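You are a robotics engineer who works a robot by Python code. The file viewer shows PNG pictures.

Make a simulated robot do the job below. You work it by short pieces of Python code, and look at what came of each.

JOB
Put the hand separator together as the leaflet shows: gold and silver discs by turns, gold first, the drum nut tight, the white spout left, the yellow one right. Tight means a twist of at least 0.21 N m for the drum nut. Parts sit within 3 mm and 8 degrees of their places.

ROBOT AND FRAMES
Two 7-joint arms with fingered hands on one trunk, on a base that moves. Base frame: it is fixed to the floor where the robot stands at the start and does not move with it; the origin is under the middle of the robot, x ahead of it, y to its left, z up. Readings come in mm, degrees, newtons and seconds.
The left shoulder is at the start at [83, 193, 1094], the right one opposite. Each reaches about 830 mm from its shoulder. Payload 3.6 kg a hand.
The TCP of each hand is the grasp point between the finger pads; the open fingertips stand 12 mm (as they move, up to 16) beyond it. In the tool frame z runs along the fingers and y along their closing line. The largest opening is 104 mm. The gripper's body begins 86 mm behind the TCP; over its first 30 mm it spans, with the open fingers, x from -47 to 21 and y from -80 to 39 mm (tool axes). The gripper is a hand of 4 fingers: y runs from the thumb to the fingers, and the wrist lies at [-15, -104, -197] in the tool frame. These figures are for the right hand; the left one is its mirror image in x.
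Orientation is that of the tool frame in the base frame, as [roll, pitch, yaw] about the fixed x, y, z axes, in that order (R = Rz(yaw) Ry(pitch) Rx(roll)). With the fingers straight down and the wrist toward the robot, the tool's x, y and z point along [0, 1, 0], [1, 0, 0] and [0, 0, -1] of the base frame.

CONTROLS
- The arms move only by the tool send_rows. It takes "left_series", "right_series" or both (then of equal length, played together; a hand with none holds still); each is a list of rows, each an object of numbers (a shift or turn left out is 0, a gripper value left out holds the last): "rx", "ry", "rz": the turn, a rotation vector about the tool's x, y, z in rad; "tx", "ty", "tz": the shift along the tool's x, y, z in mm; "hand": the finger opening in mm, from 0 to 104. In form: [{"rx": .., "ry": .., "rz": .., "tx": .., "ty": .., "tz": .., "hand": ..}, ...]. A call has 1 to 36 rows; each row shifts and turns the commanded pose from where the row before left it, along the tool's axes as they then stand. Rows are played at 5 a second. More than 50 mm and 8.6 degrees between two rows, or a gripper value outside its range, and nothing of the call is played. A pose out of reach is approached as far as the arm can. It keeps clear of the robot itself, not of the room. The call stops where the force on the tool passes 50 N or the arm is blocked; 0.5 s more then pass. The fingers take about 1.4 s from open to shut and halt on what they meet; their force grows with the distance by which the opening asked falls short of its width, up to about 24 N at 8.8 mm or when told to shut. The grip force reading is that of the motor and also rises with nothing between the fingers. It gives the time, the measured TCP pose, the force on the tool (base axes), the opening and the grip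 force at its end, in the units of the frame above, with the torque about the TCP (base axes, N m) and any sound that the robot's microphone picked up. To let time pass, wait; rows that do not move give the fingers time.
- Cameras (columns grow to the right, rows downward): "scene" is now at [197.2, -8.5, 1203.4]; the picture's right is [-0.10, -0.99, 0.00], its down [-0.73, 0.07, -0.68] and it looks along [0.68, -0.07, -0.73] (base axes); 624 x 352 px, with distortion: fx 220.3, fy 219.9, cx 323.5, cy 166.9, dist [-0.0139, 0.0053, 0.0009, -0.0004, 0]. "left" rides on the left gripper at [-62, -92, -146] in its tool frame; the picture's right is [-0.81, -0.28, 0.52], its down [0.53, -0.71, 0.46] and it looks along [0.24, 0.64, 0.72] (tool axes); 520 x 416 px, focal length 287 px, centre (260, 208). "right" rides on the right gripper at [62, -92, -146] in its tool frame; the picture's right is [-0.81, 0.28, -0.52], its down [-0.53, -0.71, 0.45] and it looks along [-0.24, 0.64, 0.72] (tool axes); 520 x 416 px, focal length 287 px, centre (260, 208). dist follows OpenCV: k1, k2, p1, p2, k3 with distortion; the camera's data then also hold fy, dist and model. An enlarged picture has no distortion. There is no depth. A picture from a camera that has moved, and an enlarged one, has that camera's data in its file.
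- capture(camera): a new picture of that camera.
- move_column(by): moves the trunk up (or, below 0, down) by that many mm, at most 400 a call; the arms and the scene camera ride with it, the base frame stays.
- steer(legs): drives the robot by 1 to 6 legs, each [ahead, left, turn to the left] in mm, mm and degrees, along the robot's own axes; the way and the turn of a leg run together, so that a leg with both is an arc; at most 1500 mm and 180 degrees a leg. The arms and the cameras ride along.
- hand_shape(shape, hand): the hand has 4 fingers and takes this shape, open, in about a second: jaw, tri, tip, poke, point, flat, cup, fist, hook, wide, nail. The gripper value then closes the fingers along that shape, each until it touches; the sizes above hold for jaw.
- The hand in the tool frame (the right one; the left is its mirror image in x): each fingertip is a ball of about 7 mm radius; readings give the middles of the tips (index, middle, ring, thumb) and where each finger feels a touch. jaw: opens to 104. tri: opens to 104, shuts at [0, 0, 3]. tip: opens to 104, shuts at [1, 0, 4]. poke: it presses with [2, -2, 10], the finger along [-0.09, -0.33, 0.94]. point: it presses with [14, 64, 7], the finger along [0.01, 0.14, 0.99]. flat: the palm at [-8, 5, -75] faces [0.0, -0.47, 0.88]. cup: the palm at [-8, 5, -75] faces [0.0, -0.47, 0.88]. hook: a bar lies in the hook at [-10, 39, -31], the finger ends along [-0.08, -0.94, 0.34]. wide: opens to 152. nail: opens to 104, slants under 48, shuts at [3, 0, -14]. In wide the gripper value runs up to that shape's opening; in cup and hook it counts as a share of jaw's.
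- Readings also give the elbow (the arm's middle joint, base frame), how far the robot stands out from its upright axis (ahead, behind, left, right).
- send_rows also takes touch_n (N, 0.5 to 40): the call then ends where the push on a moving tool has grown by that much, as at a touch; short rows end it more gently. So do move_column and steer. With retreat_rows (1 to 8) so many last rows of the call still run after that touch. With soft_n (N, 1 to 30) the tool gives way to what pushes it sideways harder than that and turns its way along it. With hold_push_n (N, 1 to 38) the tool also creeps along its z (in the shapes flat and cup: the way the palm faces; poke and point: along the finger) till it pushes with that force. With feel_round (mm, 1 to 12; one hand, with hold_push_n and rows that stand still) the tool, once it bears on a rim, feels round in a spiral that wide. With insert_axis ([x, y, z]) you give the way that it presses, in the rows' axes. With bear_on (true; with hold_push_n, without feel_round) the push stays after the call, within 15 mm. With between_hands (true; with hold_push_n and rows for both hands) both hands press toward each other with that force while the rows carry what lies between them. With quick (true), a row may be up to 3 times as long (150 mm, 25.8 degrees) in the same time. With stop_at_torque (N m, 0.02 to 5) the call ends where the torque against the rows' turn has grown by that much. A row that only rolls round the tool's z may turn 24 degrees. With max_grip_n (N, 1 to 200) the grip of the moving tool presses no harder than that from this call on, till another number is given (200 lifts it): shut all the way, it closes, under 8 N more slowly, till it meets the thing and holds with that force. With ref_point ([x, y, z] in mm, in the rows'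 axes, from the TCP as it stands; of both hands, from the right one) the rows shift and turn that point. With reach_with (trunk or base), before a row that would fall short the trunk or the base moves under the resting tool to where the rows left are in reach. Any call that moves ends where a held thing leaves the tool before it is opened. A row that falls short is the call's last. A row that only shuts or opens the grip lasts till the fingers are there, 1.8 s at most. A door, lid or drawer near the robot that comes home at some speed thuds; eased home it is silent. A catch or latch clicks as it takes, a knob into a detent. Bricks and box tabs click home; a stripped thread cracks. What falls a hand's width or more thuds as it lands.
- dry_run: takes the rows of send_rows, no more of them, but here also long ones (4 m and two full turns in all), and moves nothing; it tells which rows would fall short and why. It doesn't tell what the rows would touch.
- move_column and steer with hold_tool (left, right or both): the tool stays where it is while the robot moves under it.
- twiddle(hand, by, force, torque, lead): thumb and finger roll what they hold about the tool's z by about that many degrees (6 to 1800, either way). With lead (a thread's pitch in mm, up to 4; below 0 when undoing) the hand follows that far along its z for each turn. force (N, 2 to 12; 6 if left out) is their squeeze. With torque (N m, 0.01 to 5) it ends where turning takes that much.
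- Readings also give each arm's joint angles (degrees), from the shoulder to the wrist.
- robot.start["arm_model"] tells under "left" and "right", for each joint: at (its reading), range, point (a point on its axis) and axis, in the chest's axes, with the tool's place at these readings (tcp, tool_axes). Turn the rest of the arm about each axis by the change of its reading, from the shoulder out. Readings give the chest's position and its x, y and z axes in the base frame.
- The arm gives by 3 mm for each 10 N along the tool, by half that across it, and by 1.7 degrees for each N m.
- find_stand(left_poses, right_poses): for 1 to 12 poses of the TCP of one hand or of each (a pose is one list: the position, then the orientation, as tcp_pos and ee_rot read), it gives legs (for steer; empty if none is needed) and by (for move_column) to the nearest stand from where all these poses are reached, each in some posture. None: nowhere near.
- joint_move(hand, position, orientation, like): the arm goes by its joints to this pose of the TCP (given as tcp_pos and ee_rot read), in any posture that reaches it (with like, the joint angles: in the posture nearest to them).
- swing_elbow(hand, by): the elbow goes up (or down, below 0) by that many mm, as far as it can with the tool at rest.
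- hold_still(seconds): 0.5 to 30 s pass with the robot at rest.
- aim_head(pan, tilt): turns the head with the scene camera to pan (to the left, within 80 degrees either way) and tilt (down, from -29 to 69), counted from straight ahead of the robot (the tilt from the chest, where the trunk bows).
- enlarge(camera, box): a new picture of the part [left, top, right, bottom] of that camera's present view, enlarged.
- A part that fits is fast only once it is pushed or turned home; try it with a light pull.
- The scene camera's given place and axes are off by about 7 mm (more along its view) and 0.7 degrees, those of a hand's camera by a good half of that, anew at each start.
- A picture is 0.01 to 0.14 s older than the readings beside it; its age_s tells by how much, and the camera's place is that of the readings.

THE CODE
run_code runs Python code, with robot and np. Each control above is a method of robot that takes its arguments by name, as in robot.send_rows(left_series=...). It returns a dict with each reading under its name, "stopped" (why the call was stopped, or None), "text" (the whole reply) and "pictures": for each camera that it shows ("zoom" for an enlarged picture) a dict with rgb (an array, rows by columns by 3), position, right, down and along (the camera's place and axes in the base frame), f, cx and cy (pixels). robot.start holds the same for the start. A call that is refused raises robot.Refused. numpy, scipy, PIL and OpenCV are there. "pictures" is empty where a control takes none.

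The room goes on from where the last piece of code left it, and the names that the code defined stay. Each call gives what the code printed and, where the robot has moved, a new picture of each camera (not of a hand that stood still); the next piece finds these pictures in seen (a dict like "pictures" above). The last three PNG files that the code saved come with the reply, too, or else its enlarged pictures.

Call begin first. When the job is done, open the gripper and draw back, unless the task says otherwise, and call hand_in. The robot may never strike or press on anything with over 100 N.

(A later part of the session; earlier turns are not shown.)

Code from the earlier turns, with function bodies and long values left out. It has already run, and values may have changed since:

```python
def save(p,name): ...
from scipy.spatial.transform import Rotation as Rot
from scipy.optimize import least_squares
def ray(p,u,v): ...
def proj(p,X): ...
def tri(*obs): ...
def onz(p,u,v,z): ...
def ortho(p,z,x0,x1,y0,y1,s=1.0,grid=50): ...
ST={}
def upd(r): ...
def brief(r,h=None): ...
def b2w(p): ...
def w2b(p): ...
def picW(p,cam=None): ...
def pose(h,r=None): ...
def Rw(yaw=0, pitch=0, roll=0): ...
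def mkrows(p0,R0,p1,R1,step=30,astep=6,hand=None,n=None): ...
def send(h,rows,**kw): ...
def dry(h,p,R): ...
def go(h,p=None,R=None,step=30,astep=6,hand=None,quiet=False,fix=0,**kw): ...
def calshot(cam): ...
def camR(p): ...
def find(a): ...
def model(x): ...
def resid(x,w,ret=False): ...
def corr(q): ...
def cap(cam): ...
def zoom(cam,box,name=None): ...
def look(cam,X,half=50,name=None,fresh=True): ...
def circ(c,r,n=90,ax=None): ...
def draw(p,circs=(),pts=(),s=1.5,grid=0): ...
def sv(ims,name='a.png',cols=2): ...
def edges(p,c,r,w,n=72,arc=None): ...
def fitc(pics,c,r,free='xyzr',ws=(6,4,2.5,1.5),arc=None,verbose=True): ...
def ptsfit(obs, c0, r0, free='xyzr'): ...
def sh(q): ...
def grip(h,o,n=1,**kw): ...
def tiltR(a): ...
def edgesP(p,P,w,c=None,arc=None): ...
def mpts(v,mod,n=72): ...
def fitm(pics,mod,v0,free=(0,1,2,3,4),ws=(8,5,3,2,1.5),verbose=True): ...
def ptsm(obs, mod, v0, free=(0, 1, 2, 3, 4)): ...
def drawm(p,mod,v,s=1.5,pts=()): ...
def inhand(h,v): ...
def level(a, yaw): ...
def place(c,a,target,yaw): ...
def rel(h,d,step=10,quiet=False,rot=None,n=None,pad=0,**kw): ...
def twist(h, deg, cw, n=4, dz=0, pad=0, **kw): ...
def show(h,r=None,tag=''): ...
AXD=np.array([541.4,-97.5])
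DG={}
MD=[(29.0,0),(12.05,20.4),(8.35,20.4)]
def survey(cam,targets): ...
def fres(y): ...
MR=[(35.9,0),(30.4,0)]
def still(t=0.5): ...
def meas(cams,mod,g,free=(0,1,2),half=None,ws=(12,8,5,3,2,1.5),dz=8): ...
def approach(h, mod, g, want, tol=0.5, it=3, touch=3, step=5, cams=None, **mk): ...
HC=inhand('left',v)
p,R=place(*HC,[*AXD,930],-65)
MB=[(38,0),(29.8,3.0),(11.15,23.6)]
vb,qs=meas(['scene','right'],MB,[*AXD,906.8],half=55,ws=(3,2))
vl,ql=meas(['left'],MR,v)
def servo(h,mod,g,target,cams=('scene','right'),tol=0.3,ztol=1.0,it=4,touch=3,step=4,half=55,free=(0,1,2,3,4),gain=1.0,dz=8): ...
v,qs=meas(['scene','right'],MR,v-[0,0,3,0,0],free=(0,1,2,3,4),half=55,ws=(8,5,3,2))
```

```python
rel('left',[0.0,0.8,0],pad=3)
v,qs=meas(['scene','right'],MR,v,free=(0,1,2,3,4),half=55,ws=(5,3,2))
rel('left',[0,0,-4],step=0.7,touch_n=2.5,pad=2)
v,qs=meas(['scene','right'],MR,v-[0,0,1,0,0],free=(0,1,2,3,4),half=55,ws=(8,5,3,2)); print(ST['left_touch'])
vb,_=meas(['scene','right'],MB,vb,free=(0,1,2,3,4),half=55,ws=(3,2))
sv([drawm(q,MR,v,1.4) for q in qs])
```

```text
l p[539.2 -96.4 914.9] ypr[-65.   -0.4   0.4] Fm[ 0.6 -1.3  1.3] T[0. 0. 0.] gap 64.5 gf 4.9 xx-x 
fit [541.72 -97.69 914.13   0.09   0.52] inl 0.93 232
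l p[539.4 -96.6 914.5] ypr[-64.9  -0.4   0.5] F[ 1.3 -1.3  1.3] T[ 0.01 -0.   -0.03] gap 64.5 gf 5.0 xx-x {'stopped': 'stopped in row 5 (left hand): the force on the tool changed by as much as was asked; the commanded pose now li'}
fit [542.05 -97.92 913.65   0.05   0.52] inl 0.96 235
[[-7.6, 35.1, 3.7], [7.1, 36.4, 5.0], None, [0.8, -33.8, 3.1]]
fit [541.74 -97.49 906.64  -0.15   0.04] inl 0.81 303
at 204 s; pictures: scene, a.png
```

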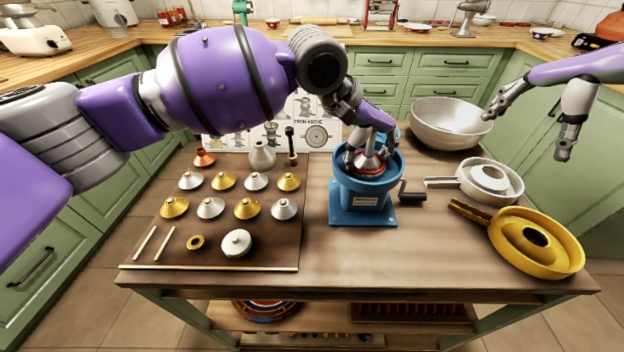

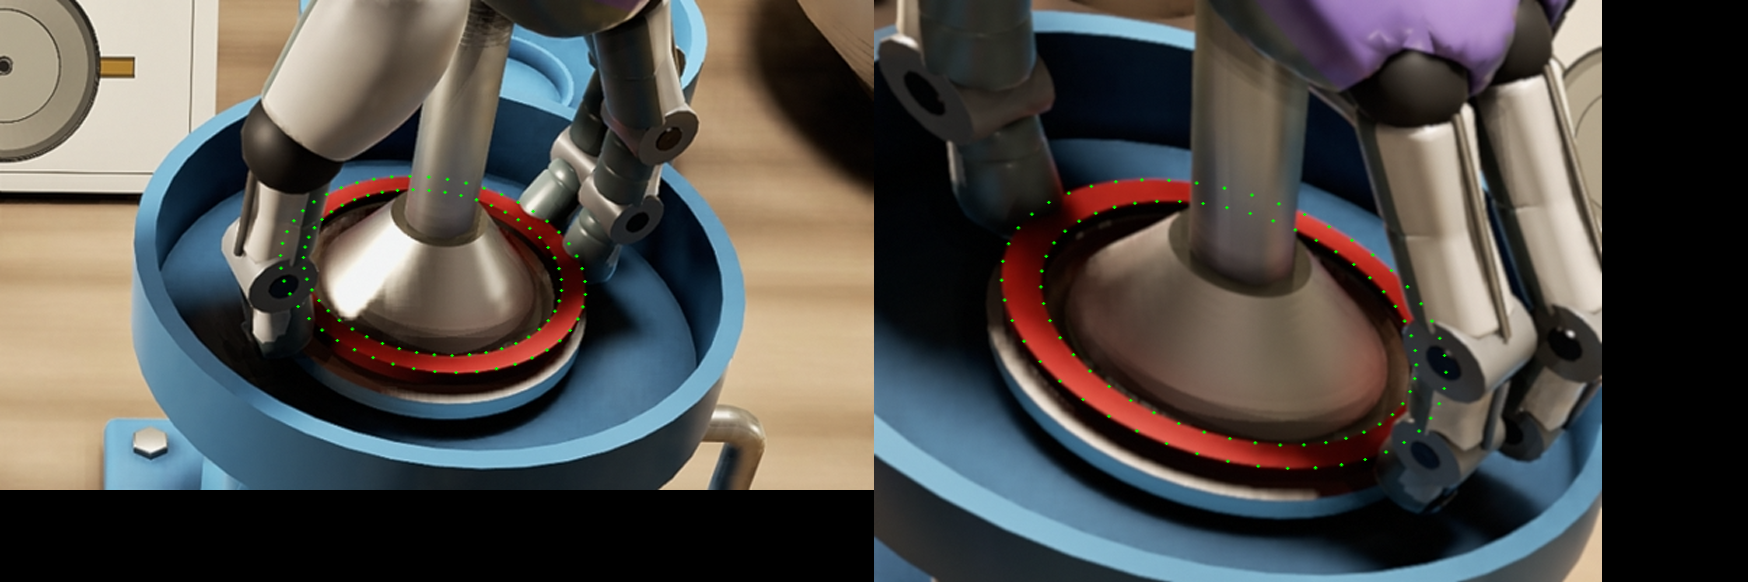

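```python
rel('left',[-0.2,0.3,0.7],pad=2)
v,qs=meas(['scene','right'],MR,v,free=(0,1,2,3,4),half=55,ws=(5,3,2))
grip('left',80,3); show('left')
v,qs=meas(['scene','right'],MR,v-[0,0,2,0,0],free=(0,1,2,3,4),half=55,ws=(8,5,3,2))
sv([drawm(q,MR,v,1.4) for q in qs])
```

```text
l p[539.5 -96.1 914.8] ypr[-65.1  -0.4   0.5] Fm[ 0.5 -2.1  1.6] T[-0.01 -0.05 -0.02] gap 64.5 gf 5.0 xx-x 
fit [542.1  -97.48 913.95   0.09   0.46] inl 0.93 230
l p[540.  -95.4 913.1] ypr[-65.1  -0.4   0.4] Fm[ 0.  -0.6  0.5] T[-0.01  0.04 -0.02] gap 79.1 gf 0.0  
fit [542.04 -97.3  910.44  -1.1   -0.08] inl 0.82 259
at 207 s; pictures: scene, left, a.png
```

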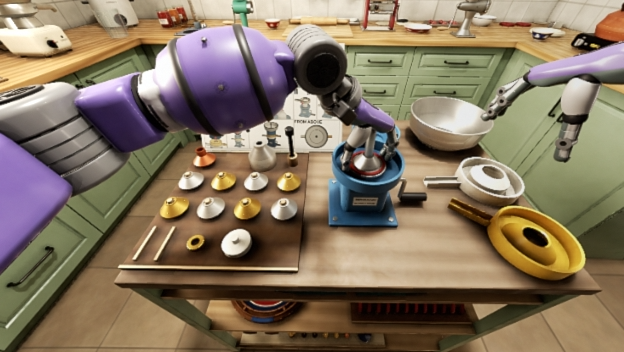

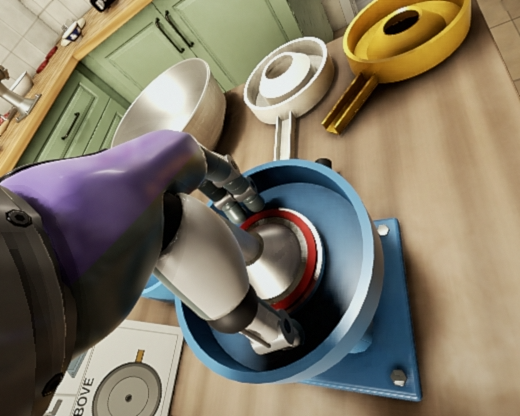

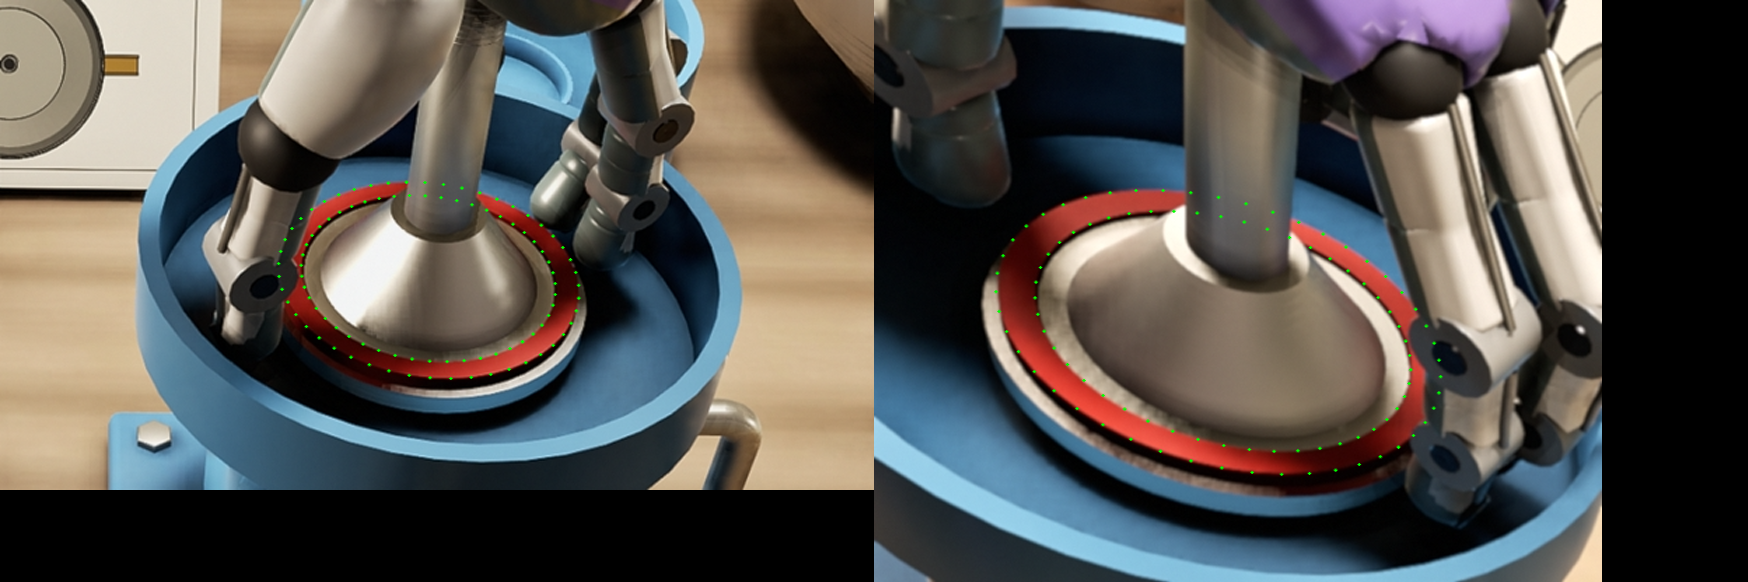

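```python
rel('left',[-1,2,6],step=3,quiet=True)
go('left',[538,-95,1030],Rw(-65),step=12,touch_n=6)
g=DG[0,0]
go('left',[g[0],g[1],1000],Rw(-45),step=35,hand=72)
v,qs=meas(['scene','right'],MR,[*AXD,910.5],free=(0,1,2,3,4),half=55,ws=(5,3,2))
ims=[drawm(q,MR,v,1.2) for q in qs]
go('left',[g[0],g[1],850],Rw(-45),step=30); still()
v,qs=approach('left',MD,g,[0.2,0.4,1.6],it=2,tol=0.7)
show('left')
sv(ims+[drawm(qs[0],MD,v,1.2),draw(look('scene',v[:3],50),s=1.2)])
```

```text
l p[ 536.8  -95.1 1030.5] ypr[-65.1  -0.2  -0.2] F[ 0.4 -0.5 -0.4] T[ 0.02  0.   -0.01] gap 79.1 gf 0.1  
l p[515.3 320.8 997.7] ypr[-44.9   0.2  -0.4] F[ 0.7 -0.1 -0.4] T[0.03 0.02 0.01] gap 72.0 gf 0.0  
fit [541.95 -97.2  910.53   0.18  -0.07] inl 0.89 265
l p[511.5 323.9 851.8] ypr[-45.1  -0.   -0.1] F[-0.1 -0.3  0.3] T[-0.01  0.01  0.  ] gap 72.0 gf 0.0  
fit [511.81 321.72 802.92   0.     0.  ] inl 0.88 204
  in hand [-1.4   1.46 48.38]
fit [513.27 322.71 801.3    0.     0.  ] inl 0.87 126
  in hand [1.79 0.63 0.4 ]
fit [512.22 322.87 802.51   0.     0.  ] inl 0.88 144
  in hand [ 0.58 -0.48  3.48]
l p[512.2 322.1 806. ] ypr[-45.   -0.   -0.1] Fm[-0.  -0.3  0. ] T[ 0.01 -0.02 -0.01] gap 72.0 gf 0.0
at 221 s; pictures: scene, left, a.png
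```

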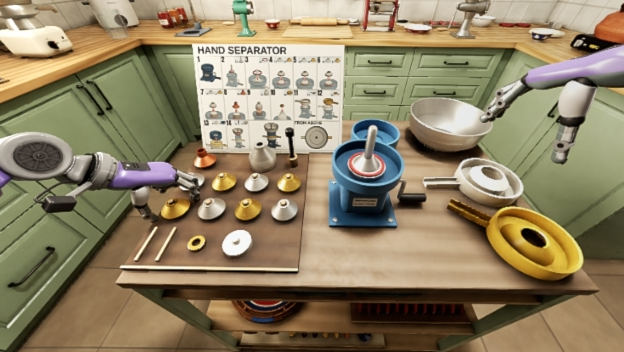

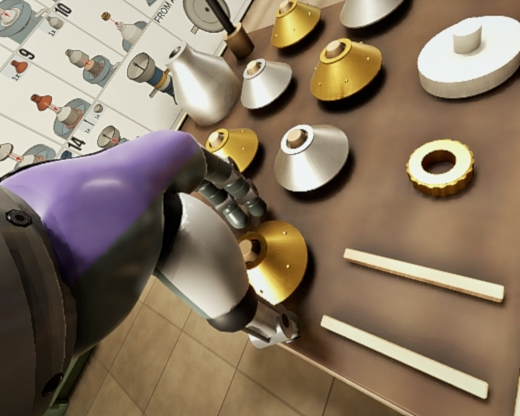

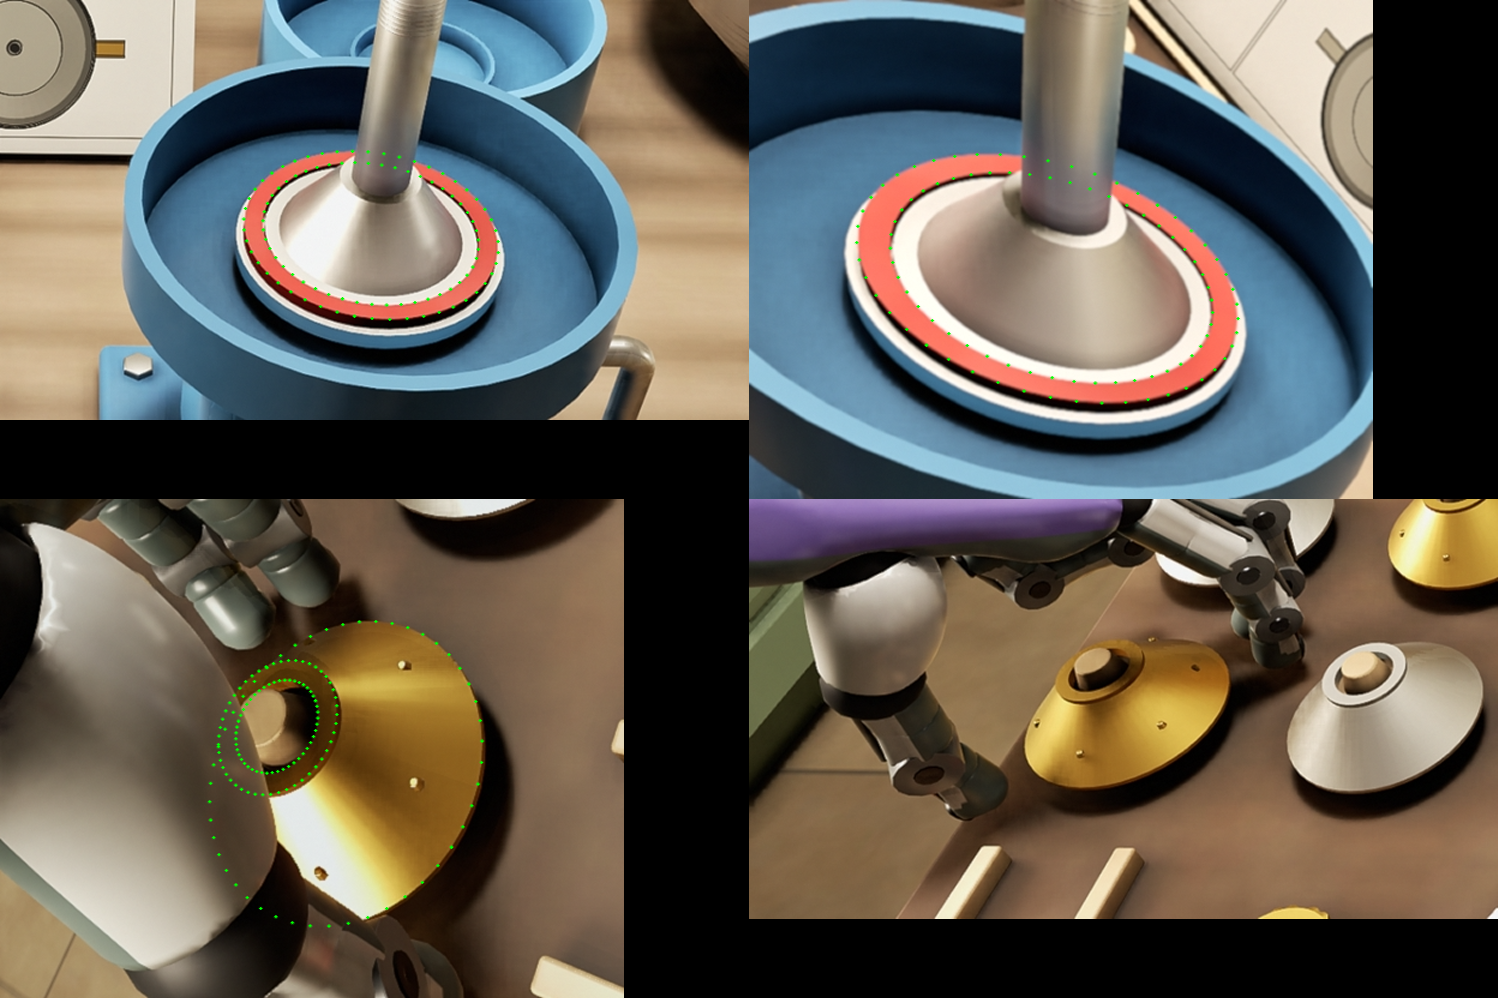

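```python
def approach(h,mod,g,want,tol=(1.0,1.3,0.9),it=5,touch=3,step=5,cams=None,**mk):
    for i in range(it+1):
        v,qs=meas(cams or [h],mod,g,**mk); p,R=pose(h); c=R.T@(v[:3]-p); print('  in hand',c)
        e=c-np.array(want); d=R@e
        if (np.abs(e)<np.array(tol)).all() or i==it or fitm.q<0.5: break
        r=rel(h,d*(1 if np.linalg.norm(d)>5 else 0.6),step=step,pad=2,touch_n=touch,quiet=True); g=v[:3]
        if r['stopped']: break
    return v,qs
v,qs=approach('left',MD,v,[0.2,0.4,1.6])
r=grip('left',0,4,max_grip_n=5); show('left'); print(r['left_fingertips'],r.get('left_touch'))
r=rel('left',[0,0,12],step=3,pad=2); print(r['left_fingertips'],r.get('left_touch'))
r=rel('left',[0,0,28],step=6,pad=2); print(r['left_fingertips'],r.get('left_touch'))
p,R=pose('left')
v,qs=meas(['left','scene'],MD,p+R@[0,0,1.6],free=(0,1,2,3,4)); HC=inhand('left',v)
sv([drawm(q,MD,v) for q in qs])
```

```text
fit [512.21 322.86 802.52   0.     0.  ] inl 0.89 141
  in hand [ 0.56 -0.49  3.48]
fit [513.01 323.13 803.22   0.     0.  ] inl 0.86 147
  in hand [-0.72  0.75 -0.22]
fit [512.46 323.66 801.58   0.     0.  ] inl 0.85 144
  in hand [ 0.15 -0.48  3.72]
fit [513.32 323.08 800.8    0.     0.  ] inl 0.88 136
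  in hand [0.69 1.6  2.3 ]
l p[511.8 323.7 803.1] ypr[-45.   -0.   -0.1] Fm[ 0.  -0.2  0.1] T[-0.02  0.01 -0.01] gap 38.5 gf 4.6  
[[-8.3, 24.0, 3.1], [9.3, 24.7, 2.7], [25.0, -5.9, -62.6], [-1.1, -24.5, 3.1]] None
l p[511.1 323.8 815.5] ypr[-45.    0.1  -0.1] Fm[ 1.6 -0.9 -1.3] T[-0.04 -0.05 -0.02] gap 23.8 gf 4.8 xx-x 
[[-8.2, 19.3, 3.6], [9.7, 19.0, 3.9], [25.0, -5.9, -62.6], [-0.2, -17.5, 2.6]] [[-7.1, 16.0, 3.5], [8.1, 15.3, 3.3], None, [-0.4, -10.9, 2.1]]
l p[513.7 323.3 843.5] ypr[-45.   -0.   -0.1] Fm[ 0.3 -0.   0.4] T[0. 0. 0.] gap 0.7 gf 0.1 ---x {'stopped': 'stopped in row 7 (left hand): the held thing left the tool; the commanded pose is now the measured one'}
[[-8.9, 7.9, 3.2], [9.5, 5.9, 3.6], [24.5, -6.9, -55.9], [-0.1, -8.1, 3.0]] [None, None, None, [1.3, -1.2, 4.6]]
fit [514.24 323.52 841.22   1.4   -0.57] inl 0.69 145
in hand [0.53 0.27 2.28] axis [-0.03  0.01 -1.  ] tilt 1.6
at 229 s; pictures: scene, left, a.png
```

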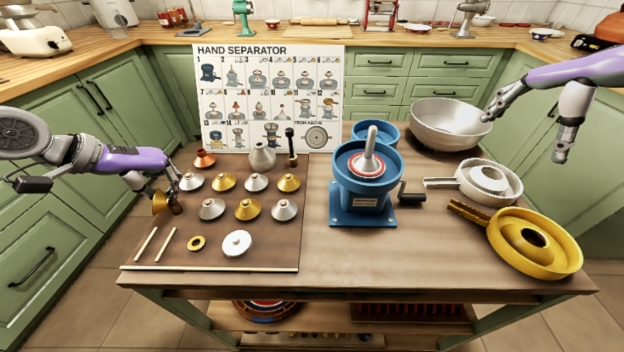

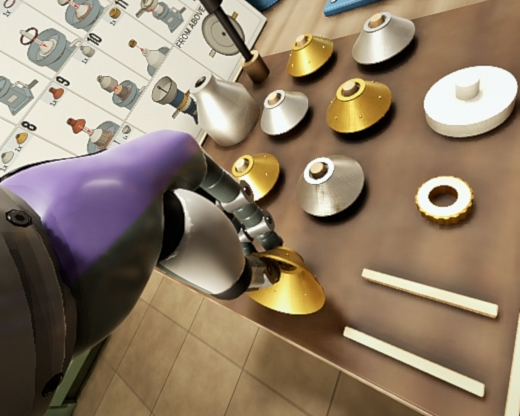

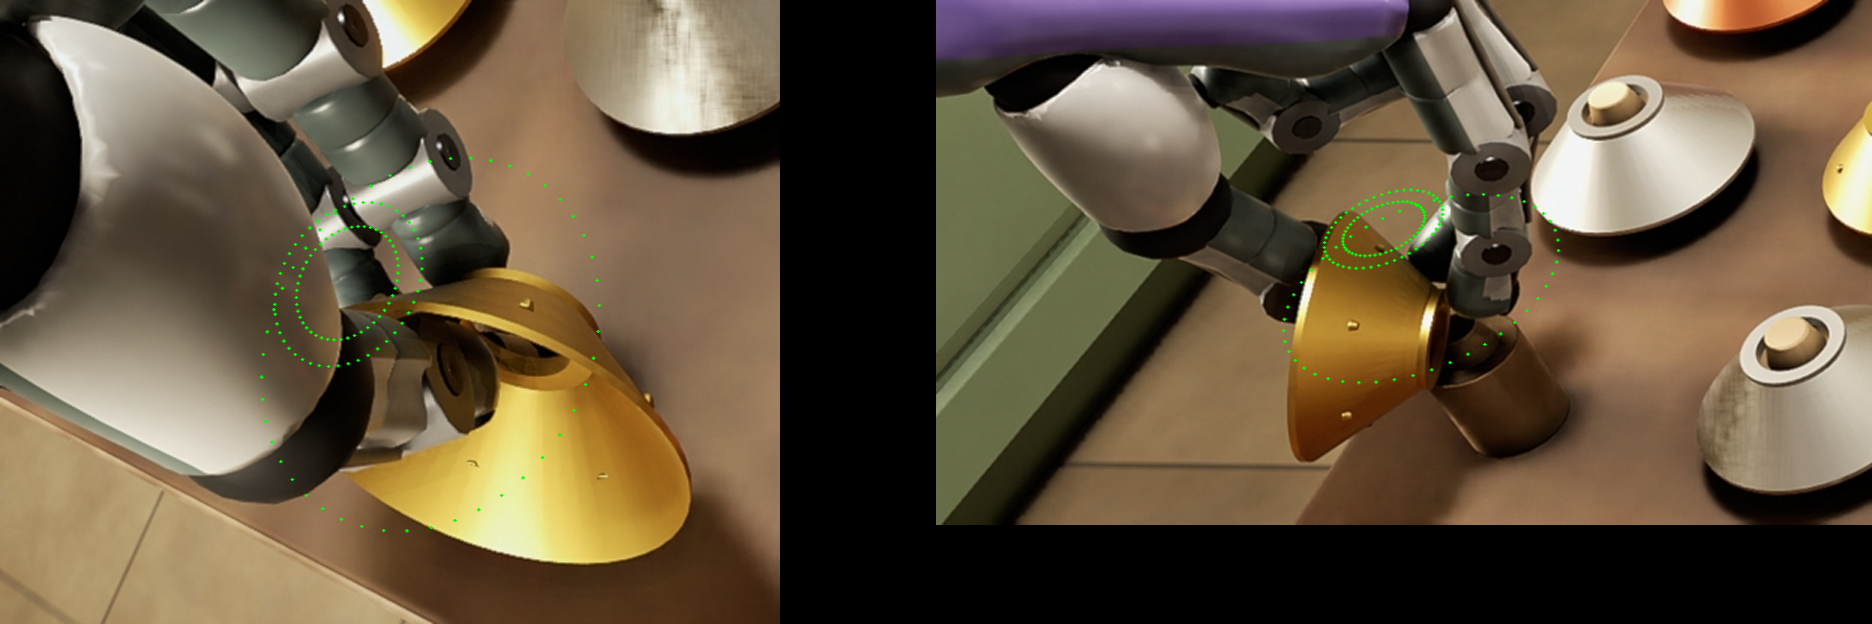

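```python
ql,qs_=qs
def sc15(pts,off=0): return [((u-off)/1.5,v/1.5) for u,v in pts]
print(ST['left_fingertips'],ST['left_touch'],pose('left')[0])
best=[]
for a in([60,60],[80,30],[50,80]):
    v=ptsm([(ql,0,sc15([(690,490),(600,563),(450,545),(370,490),(650,410),(560,345),(450,310)])),(qs_,0,sc15([(1290,440),(1305,460),(1296,330),(1330,225)],936)),(qs_,1,sc15([(1440,285),(1425,330),(1435,385)],936))],MD,[500,335,820]+a)
v=fitm(qs,MD,v,ws=(5,3,2)); inhand('left',v); print(tiltR(v[3:5])[:,2])
for P in mpts(v,MD): print(P.min(0),P.max(0))
sv([drawm(q,MD,v) for q in qs])
z_=look('scene',[510,330,810],45,'b.png')
```

```text
[[-8.9, 7.9, 3.2], [9.5, 5.9, 3.6], [24.5, -6.9, -55.9], [-0.1, -8.1, 3.0]] [None, None, None, [1.3, -1.2, 4.6]] [513.68 323.34 843.5 ]
pts [496.51 336.29 841.88 106.57  29.51] 3.66
pts [496.51 336.29 841.88 106.57  29.51] 3.66
pts [ 507.22  330.46  824.65 -110.08   53.83] 7.73
fit [ 507.09  330.08  823.97 -110.85   50.64] inl 0.51 148
in hand [ 0.14 -9.42 19.53] axis [ 0.8  -0.3   0.53] tilt 58.2
[ 0.35  0.77 -0.53]
[479.97 311.66 799.34] [534.21 348.49 848.6 ]
[503.02 338.18 802.97] [525.56 353.49 823.43]
[506.48 340.53 806.11] [522.1  351.14 820.29]
at 229 s; pictures: a.png, b.png
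```

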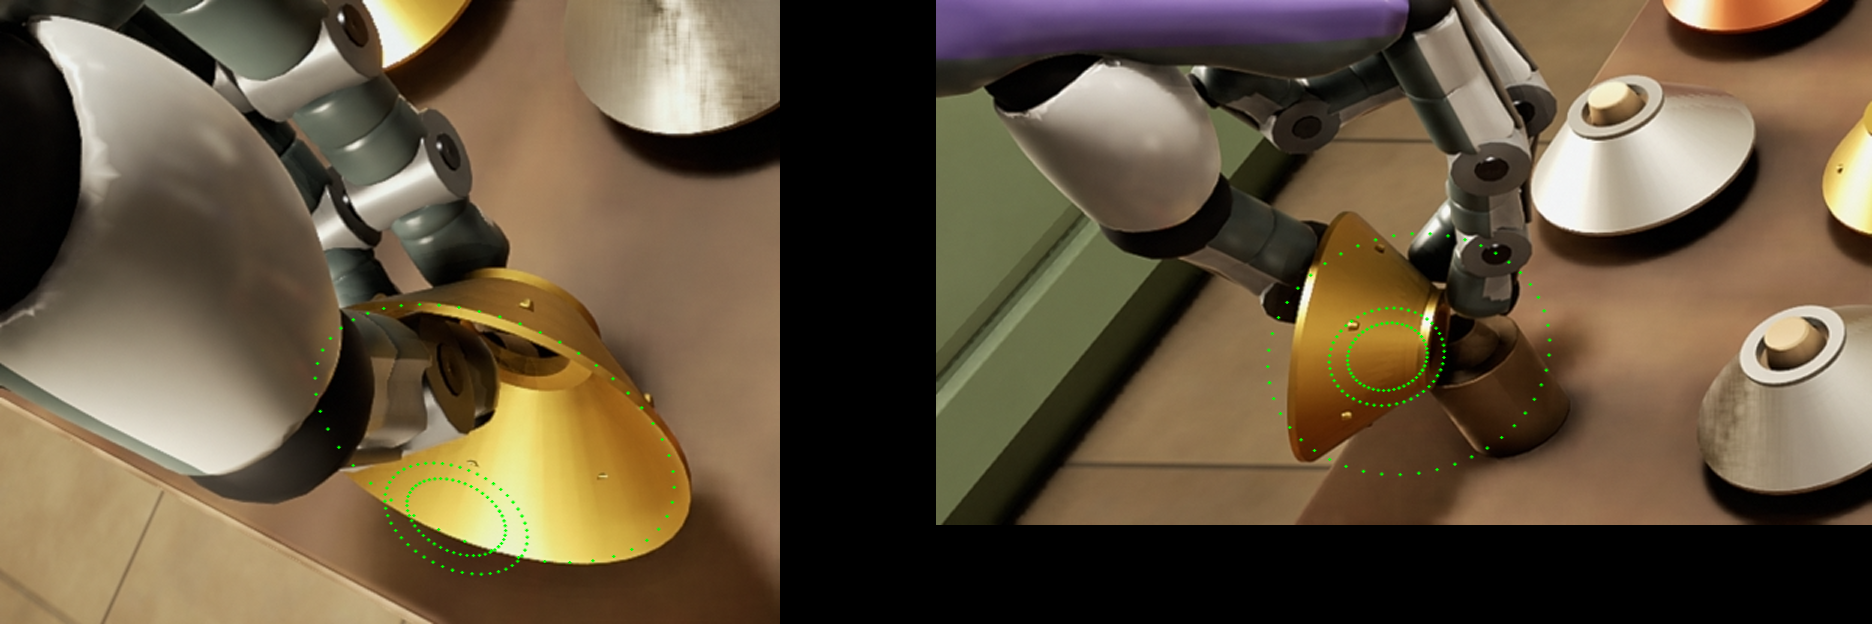

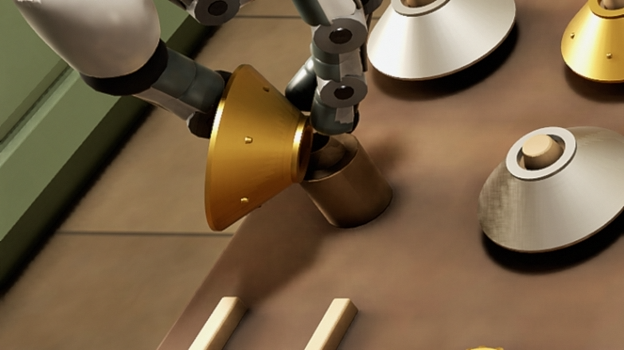

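```python
def ptsp(obs,mod,v0s):
    res=[]
    for v0 in v0s:
        def f(u):
            Ps=mpts(u,mod,720); out=[]
            for p,k,qq in obs:
                uv=proj(p,Ps[k]); t=np.roll(uv,-1,0)-np.roll(uv,1,0); t/=np.linalg.norm(t,axis=1,keepdims=True)+1e-9
                for q in qq:
                    d=uv-np.array(q); i=(d**2).sum(1).argmin(); out.append(np.cross(np.r_[t[i],0],np.r_[d[i],0])[2])
            return out
        o=least_squares(f,np.array(v0,float),diff_step=1e-5,max_nfev=60); res.append((np.sqrt(np.mean(o.fun**2)),o.x))
    res.sort(key=lambda a:a[0])
    for r_ in res[:3]: print('%.2f'%r_[0],r_[1])
    return res[0][1]
obs=[(ql,0,sc15([(690,490),(600,563),(450,545),(370,490),(650,410),(560,345),(450,305)])),(z_,0,[(210,225),(205,180),(215,110),(243,65)]),(z_,1,[(311,122),(297,150),(300,180)])]
v=ptsp(obs,MD,[[497,335,840,a,b] for a in(60,90,110) for b in(10,40,70)])
v=fitm([ql,z_],MD,v,ws=(4,3,2)); inhand('left',v); print(tiltR(v[3:5])[:,2])
for P in mpts(v,MD): print(P.min(0),P.max(0))
sv([drawm(q,MD,v) for q in (ql,z_)])
```

```text
2.38 [496.44 336.04 843.17 108.25  29.87]
2.38 [496.44 336.04 843.17 108.25  29.87]
2.38 [496.44 336.04 843.17 108.25  29.87]
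fit [496.66 335.42 843.26 109.68  27.54] inl 0.42 316
in hand [ -3.49 -20.58   0.25] axis [-0.47  0.79  0.39] tilt 66.9
[ 0.22 -0.89 -0.39]
[468.4  322.33 816.59] [524.93 348.51 869.93]
[489.49 311.78 824.18] [512.98 322.66 846.34]
[493.1  313.45 827.58] [509.37 320.99 842.94]
at 229 s; pictures: a.png
```

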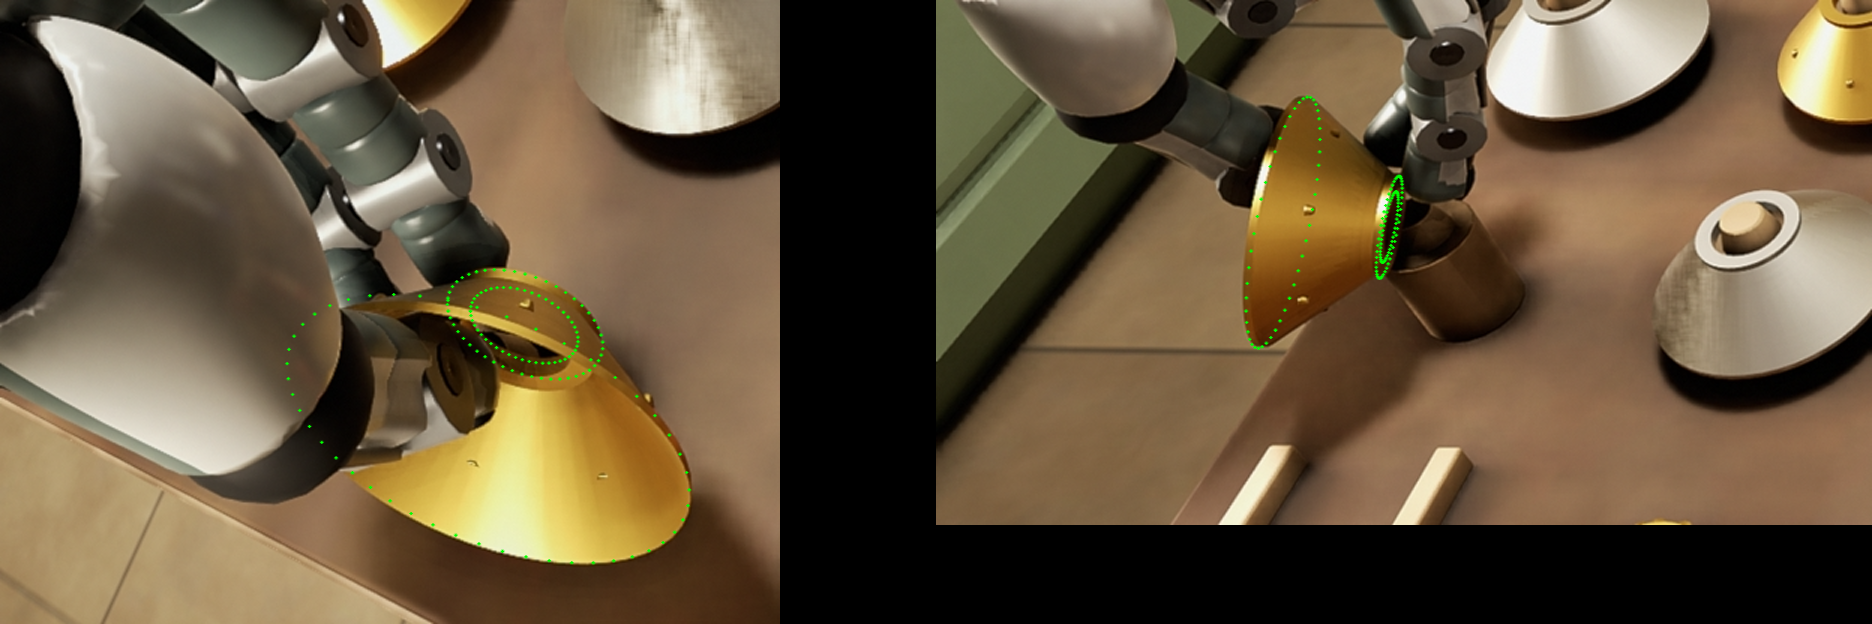

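```python
def dstate(v,half=45,ws=(8,5,3,2),cams=('left','scene')):
    qs=[look(c,v[:3]+tiltR(v[3:5])[:,2]*8,half) for c in cams]
    v=fitm(qs,MD,v,ws=ws); inhand('left',v); a=tiltR(v[3:5])[:,2]
    P=mpts(v,MD)[0]; print('axis',a,'tau %.0f heading %.0f'%(np.degrees(np.arccos(a[2])),np.degrees(np.arctan2(a[1],a[0]))),'low',P[P[:,2].argmin()])
    return v,qs
v,qs=dstate(v)
r=rel('left',[0,0,2.5],step=0.5,pad=4); print(r.get('left_touch'))
v,qs=dstate(v)
sv([drawm(q,MD,v) for q in qs])
```

```text
fit [497.1  335.17 842.77 108.36  26.75] inl 0.52 330
in hand [ -3.35 -20.09   0.73] axis [-0.48  0.8   0.37] tilt 68.3
axis [ 0.22 -0.9  -0.37] tau 112 heading -76 low [495.09 345.68 815.82]
l p[513.1 322.4 845.6] ypr[-45.   -0.   -0.1] Fm[0.2 0.1 0.1] T[-0.01 -0.01  0.  ] gap 0.0 gf 4.6 xx-x 
[[-5.7, 3.3, 1.8], [6.1, -0.4, 3.1], None, [1.4, -1.3, 3.3]]
fit [497.75 335.46 844.17 108.36  30.21] inl 0.46 328
in hand [ -1.57 -20.09   1.44] axis [-0.45  0.81  0.38] tilt 67.5
axis [ 0.25 -0.89 -0.38] tau 112 heading -74 low [494.49 346.07 817.37]
at 231 s; pictures: scene, a.png
```

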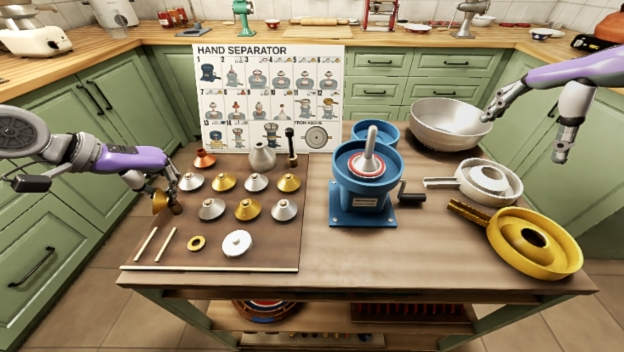

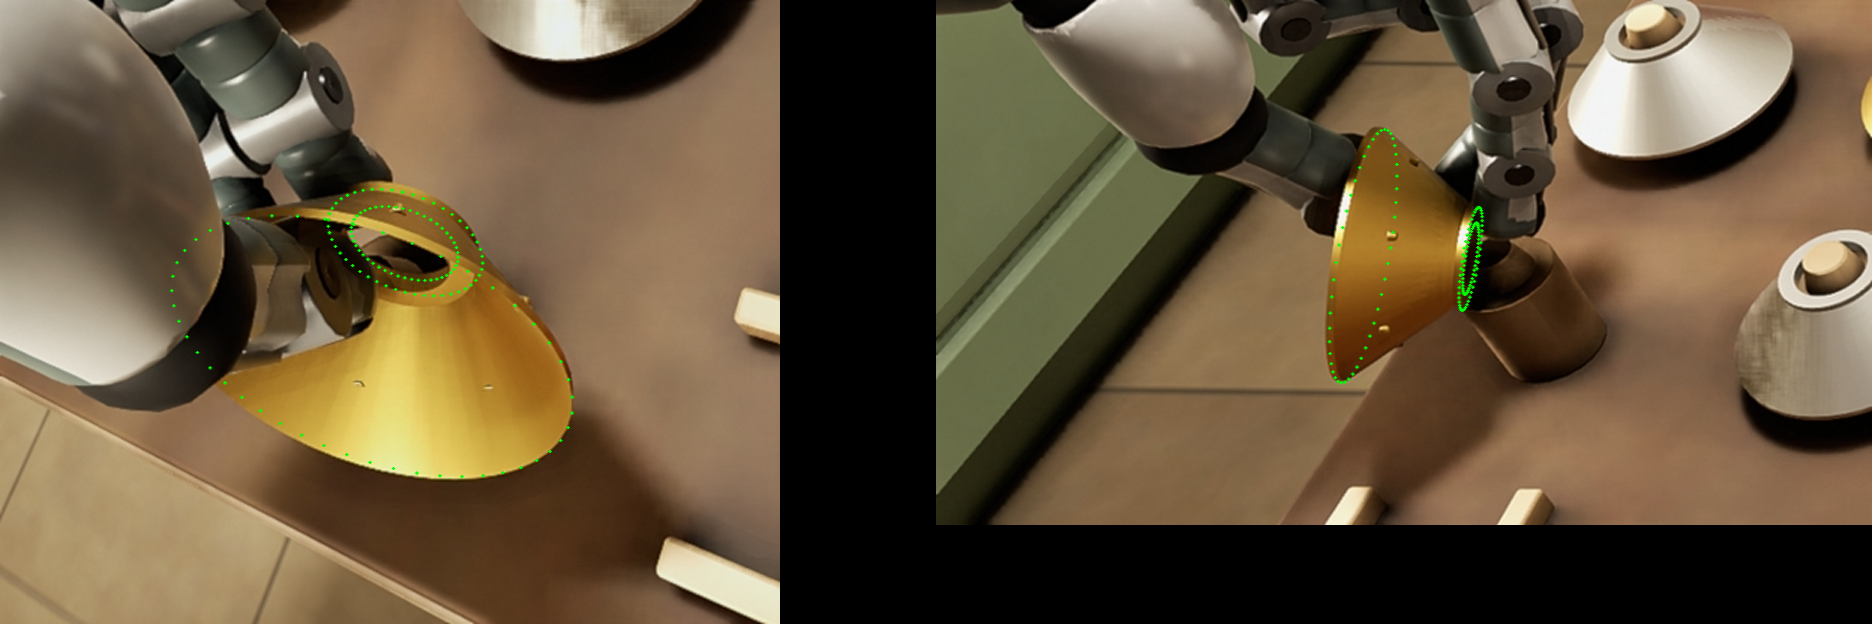

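```python
q=look('scene',[432,323,796],45,'b.png')
def move_part(h,c_t,a_t,cW,aW,R_hint=None,**kw):
    pass
p,R=pose('left'); c=R.T@(v[:3]-p); a=R.T@tiltR(v[3:5])[:,2]
def orient(R,aW,head,tau):
    h0=np.degrees(np.arctan2(aW[1],aW[0])); t0=np.degrees(np.arccos(aW[2]))
    Q=Rot.from_euler('z',head,degrees=True)*Rot.from_euler('y',tau-t0,degrees=True)*Rot.from_euler('z',-h0,degrees=True)
    return Q.as_matrix()@R
def axv(a):
    k=np.cross([0,0,1.],a); s=np.linalg.norm(k); return np.degrees(k/s*np.arctan2(s,a[2]))[:2]
def pred(c,a,h='left'):
    p,R=pose(h); return np.r_[p+R@c,axv(R@a)]
R1=orient(R,R@a,0,96); p1=np.array([457,323.3,840])-R1@c
print(p1,dry('left',p1,R1))
rel('left',[-8,-3,6],step=2)
p,R=pose('left'); Rm=orient(R,R@a,-40,104); pm=np.array([472,326,846])-Rm@c
go('left',pm,Rm,step=3,astep=3)
v,qs=dstate(pred(c,a)); p,R=pose('left'); c=R.T@(v[:3]-p); a=R.T@tiltR(v[3:5])[:,2]
sv([drawm(q_,MD,v) for q_ in qs])
```

```text
[472.63 334.54 846.12] every row is in reach
left fingertips at the last pose, as now bent (base frame): [[540.0, 228.0, 846.0], [525.0, 239.0, 843.0], [489.0, 238.0, 904.0], [524.0, 225.0, 842.0]]
l p[505.6 320.8 852.5] ypr[-45.   -0.   -0.1] F[0.5 0.3 0. ] T[0.01 0.03 0.03] gap 0.0 gf 4.7 xx-x 
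l p[490.3 324.  851.3] ypr[-10.4   7.4  -4.3] F[ 0.2  1.2 -0.2] T[ 0.02 -0.01  0.04] gap 0.0 gf 5.2 xx-x 
fit [469.81 324.37 846.62  66.4   80.01] inl 0.60 292
in hand [ -3.15 -20.61   2.29] axis [-0.45  0.81  0.38] tilt 67.5
axis [ 0.75 -0.62 -0.24] tau 104 heading -40 low [464.32 328.72 818.48]
at 235 s; pictures: scene, left, b.png, a.png
```

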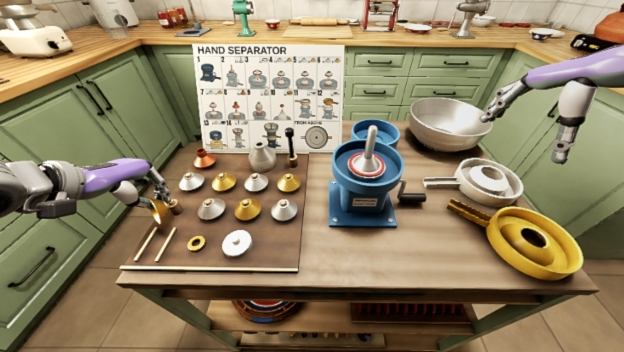

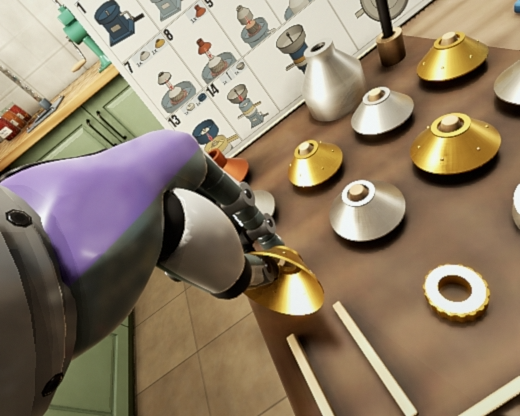

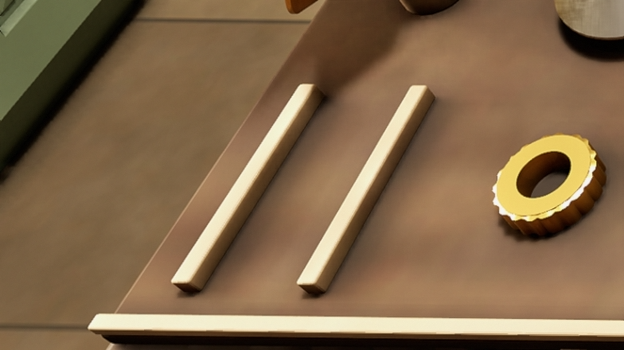

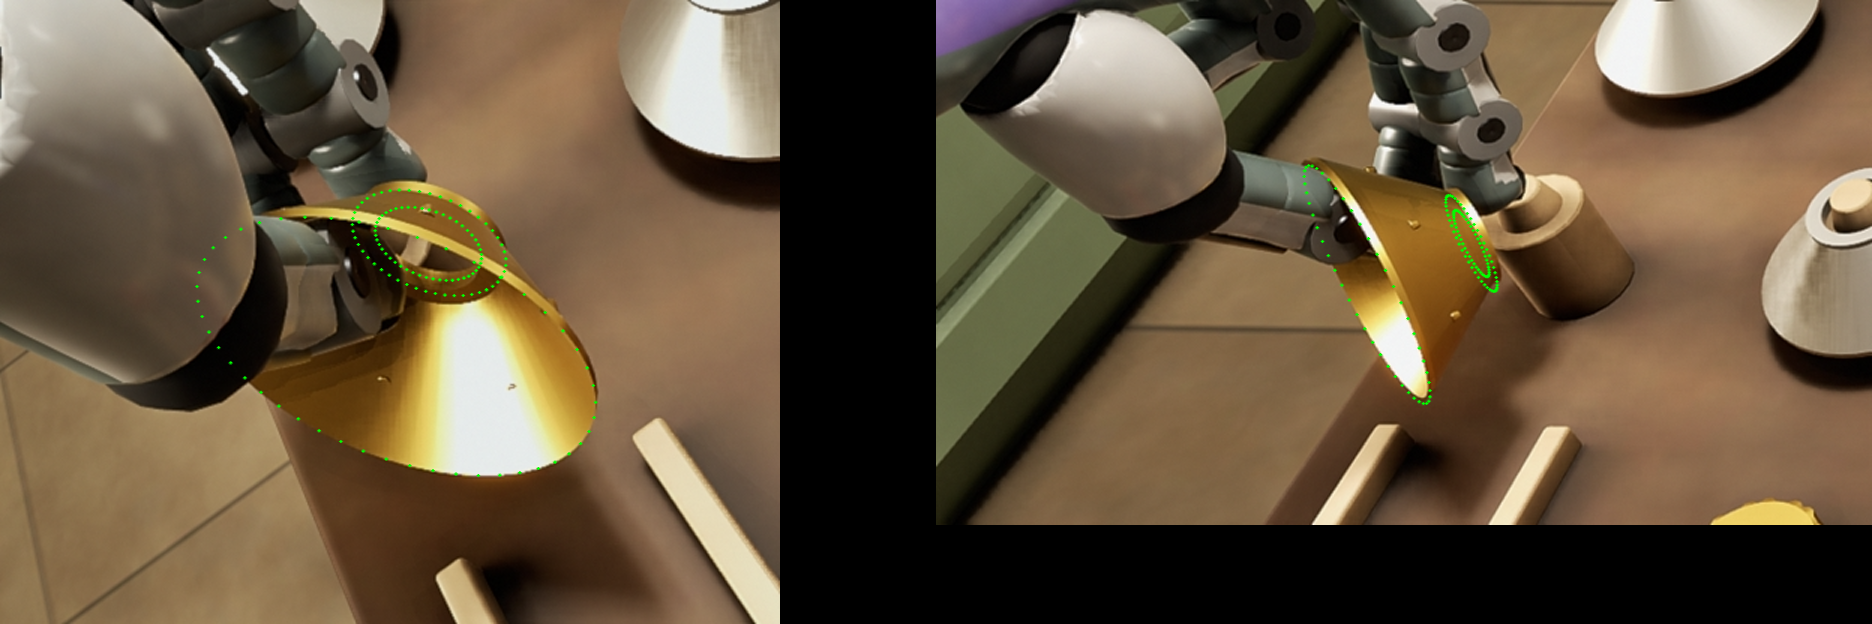

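```python
for uv in [(172,281),(190,281),(301,85),(316,85),(297,282),(316,283),(412,86),(427,86)]: print(onz(q,*uv,795.8))
p,R=pose('left'); R1=orient(R,R@a,-1,96); p1=np.array([457.5,323.7,826])-R1@c
go('left',p1+[0,0,10],R1,step=3,astep=3)
go('left',p1,R1,step=2,touch_n=2); still()
v,qs=dstate(pred(c,a)); p,R=pose('left'); c=R.T@(v[:3]-p); a=R.T@tiltR(v[3:5])[:,2]
sv([drawm(q_,MD,v) for q_ in qs])
```

```text
[395.34 346.76 795.8 ]
[395.33 341.07 795.8 ]
[466.15 345.52 795.8 ]
[466.14 340.18 795.8 ]
[394.95 307.05 795.8 ]
[394.62 300.86 795.8 ]
[465.7  305.77 795.8 ]
[465.7  300.43 795.8 ]
l p[474.5 334.6 841.7] ypr[29.  14.6 -8.4] F[ 0.6  0.3 -0.1] T[-0.   -0.01  0.03] gap 0.0 gf 5.1 xx-x 
l p[473.6 336.8 831.6] ypr[28.9 14.3 -8. ] F[ 0.4  0.3 -0.6] T[0.02 0.02 0.  ] gap 0.0 gf 5.5 xx-x 
fit [453.67 321.87 831.48   6.46  96.47] inl 0.46 303
in hand [ -4.14 -24.    -5.24] axis [-0.49  0.78  0.39] tilt 67.0
axis [ 0.99 -0.07 -0.12] tau 97 heading -4 low [450.26 321.51 802.68]
at 240 s; pictures: scene, left, a.png
```

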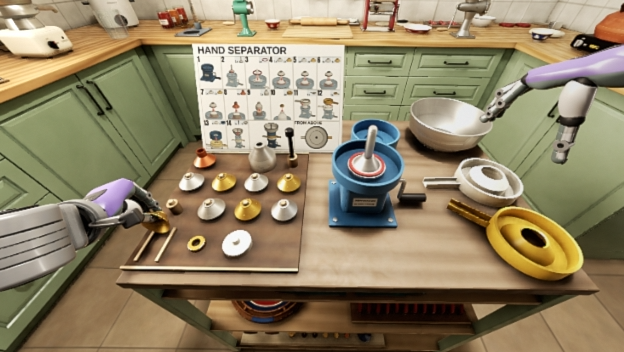

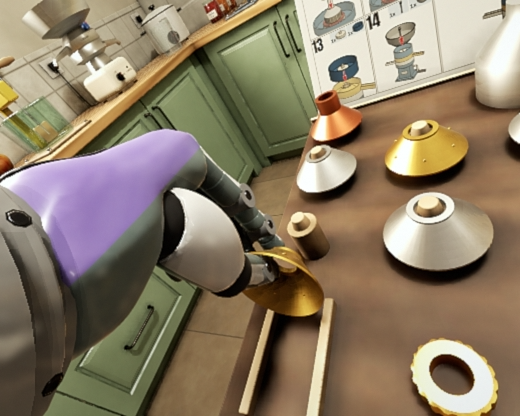

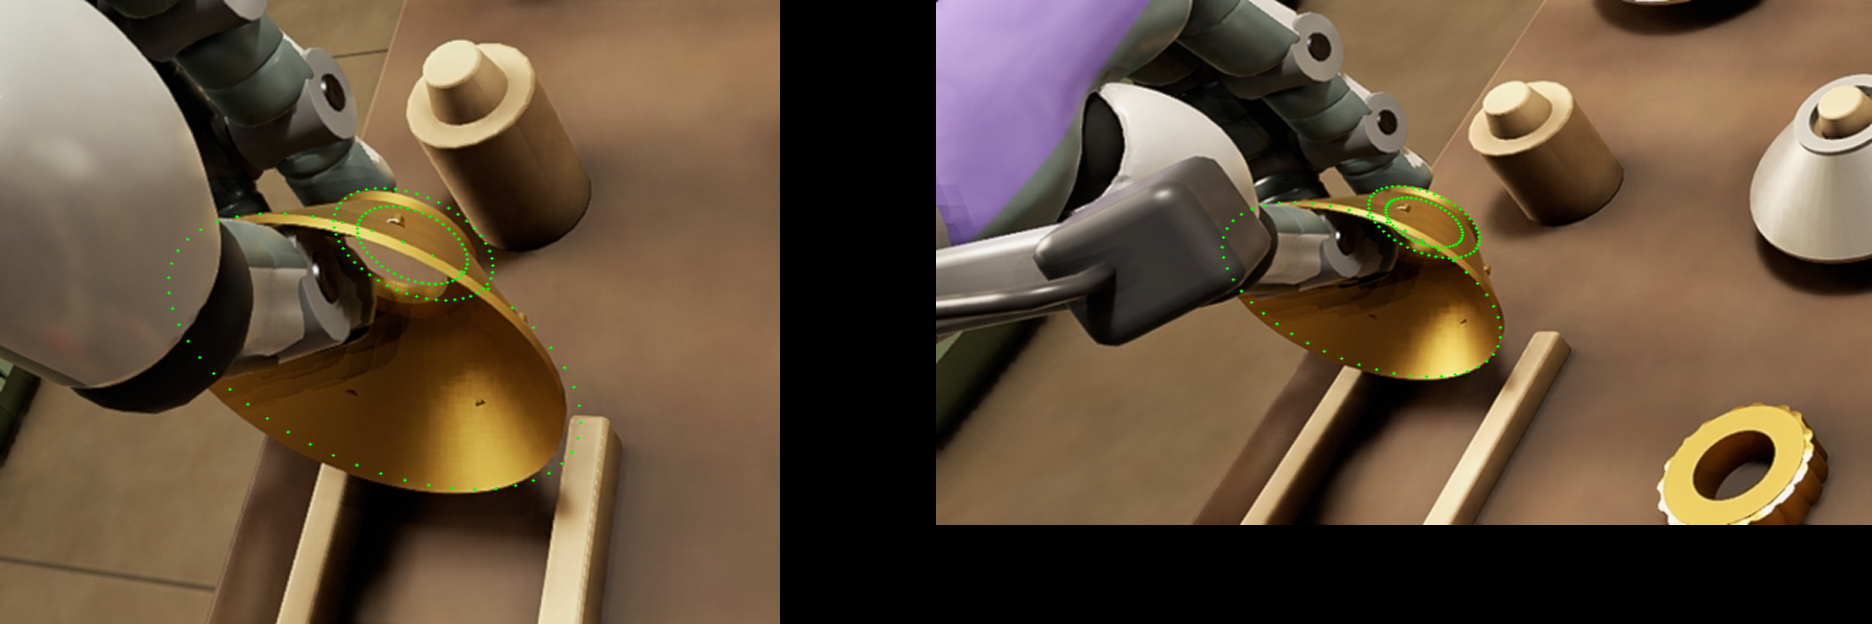

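```python
c=np.array([-3.15,-20.6,2.3]); a=np.array([-0.45,0.81,0.38]); a/=np.linalg.norm(a)
v0=pred(c,a); print(v0)
ql=qs[0]
v=fitm([ql],MD[:1],v0,ws=(8,5,3,2)); inhand('left',v)
sv([drawm(ql,MD,v0,pts=[[466,340.2,795.8],[465.7,305.8,795.8]]),drawm(ql,MD,v)])
```

```text
[458.23 324.31 824.94   1.93  95.94]
fit [458.59 327.93 821.45   0.59  99.4 ] inl 0.69 55
in hand [  0.37 -19.46   5.74] axis [-0.42  0.79  0.43] tilt 64.3
at 240 s; pictures: a.png
```

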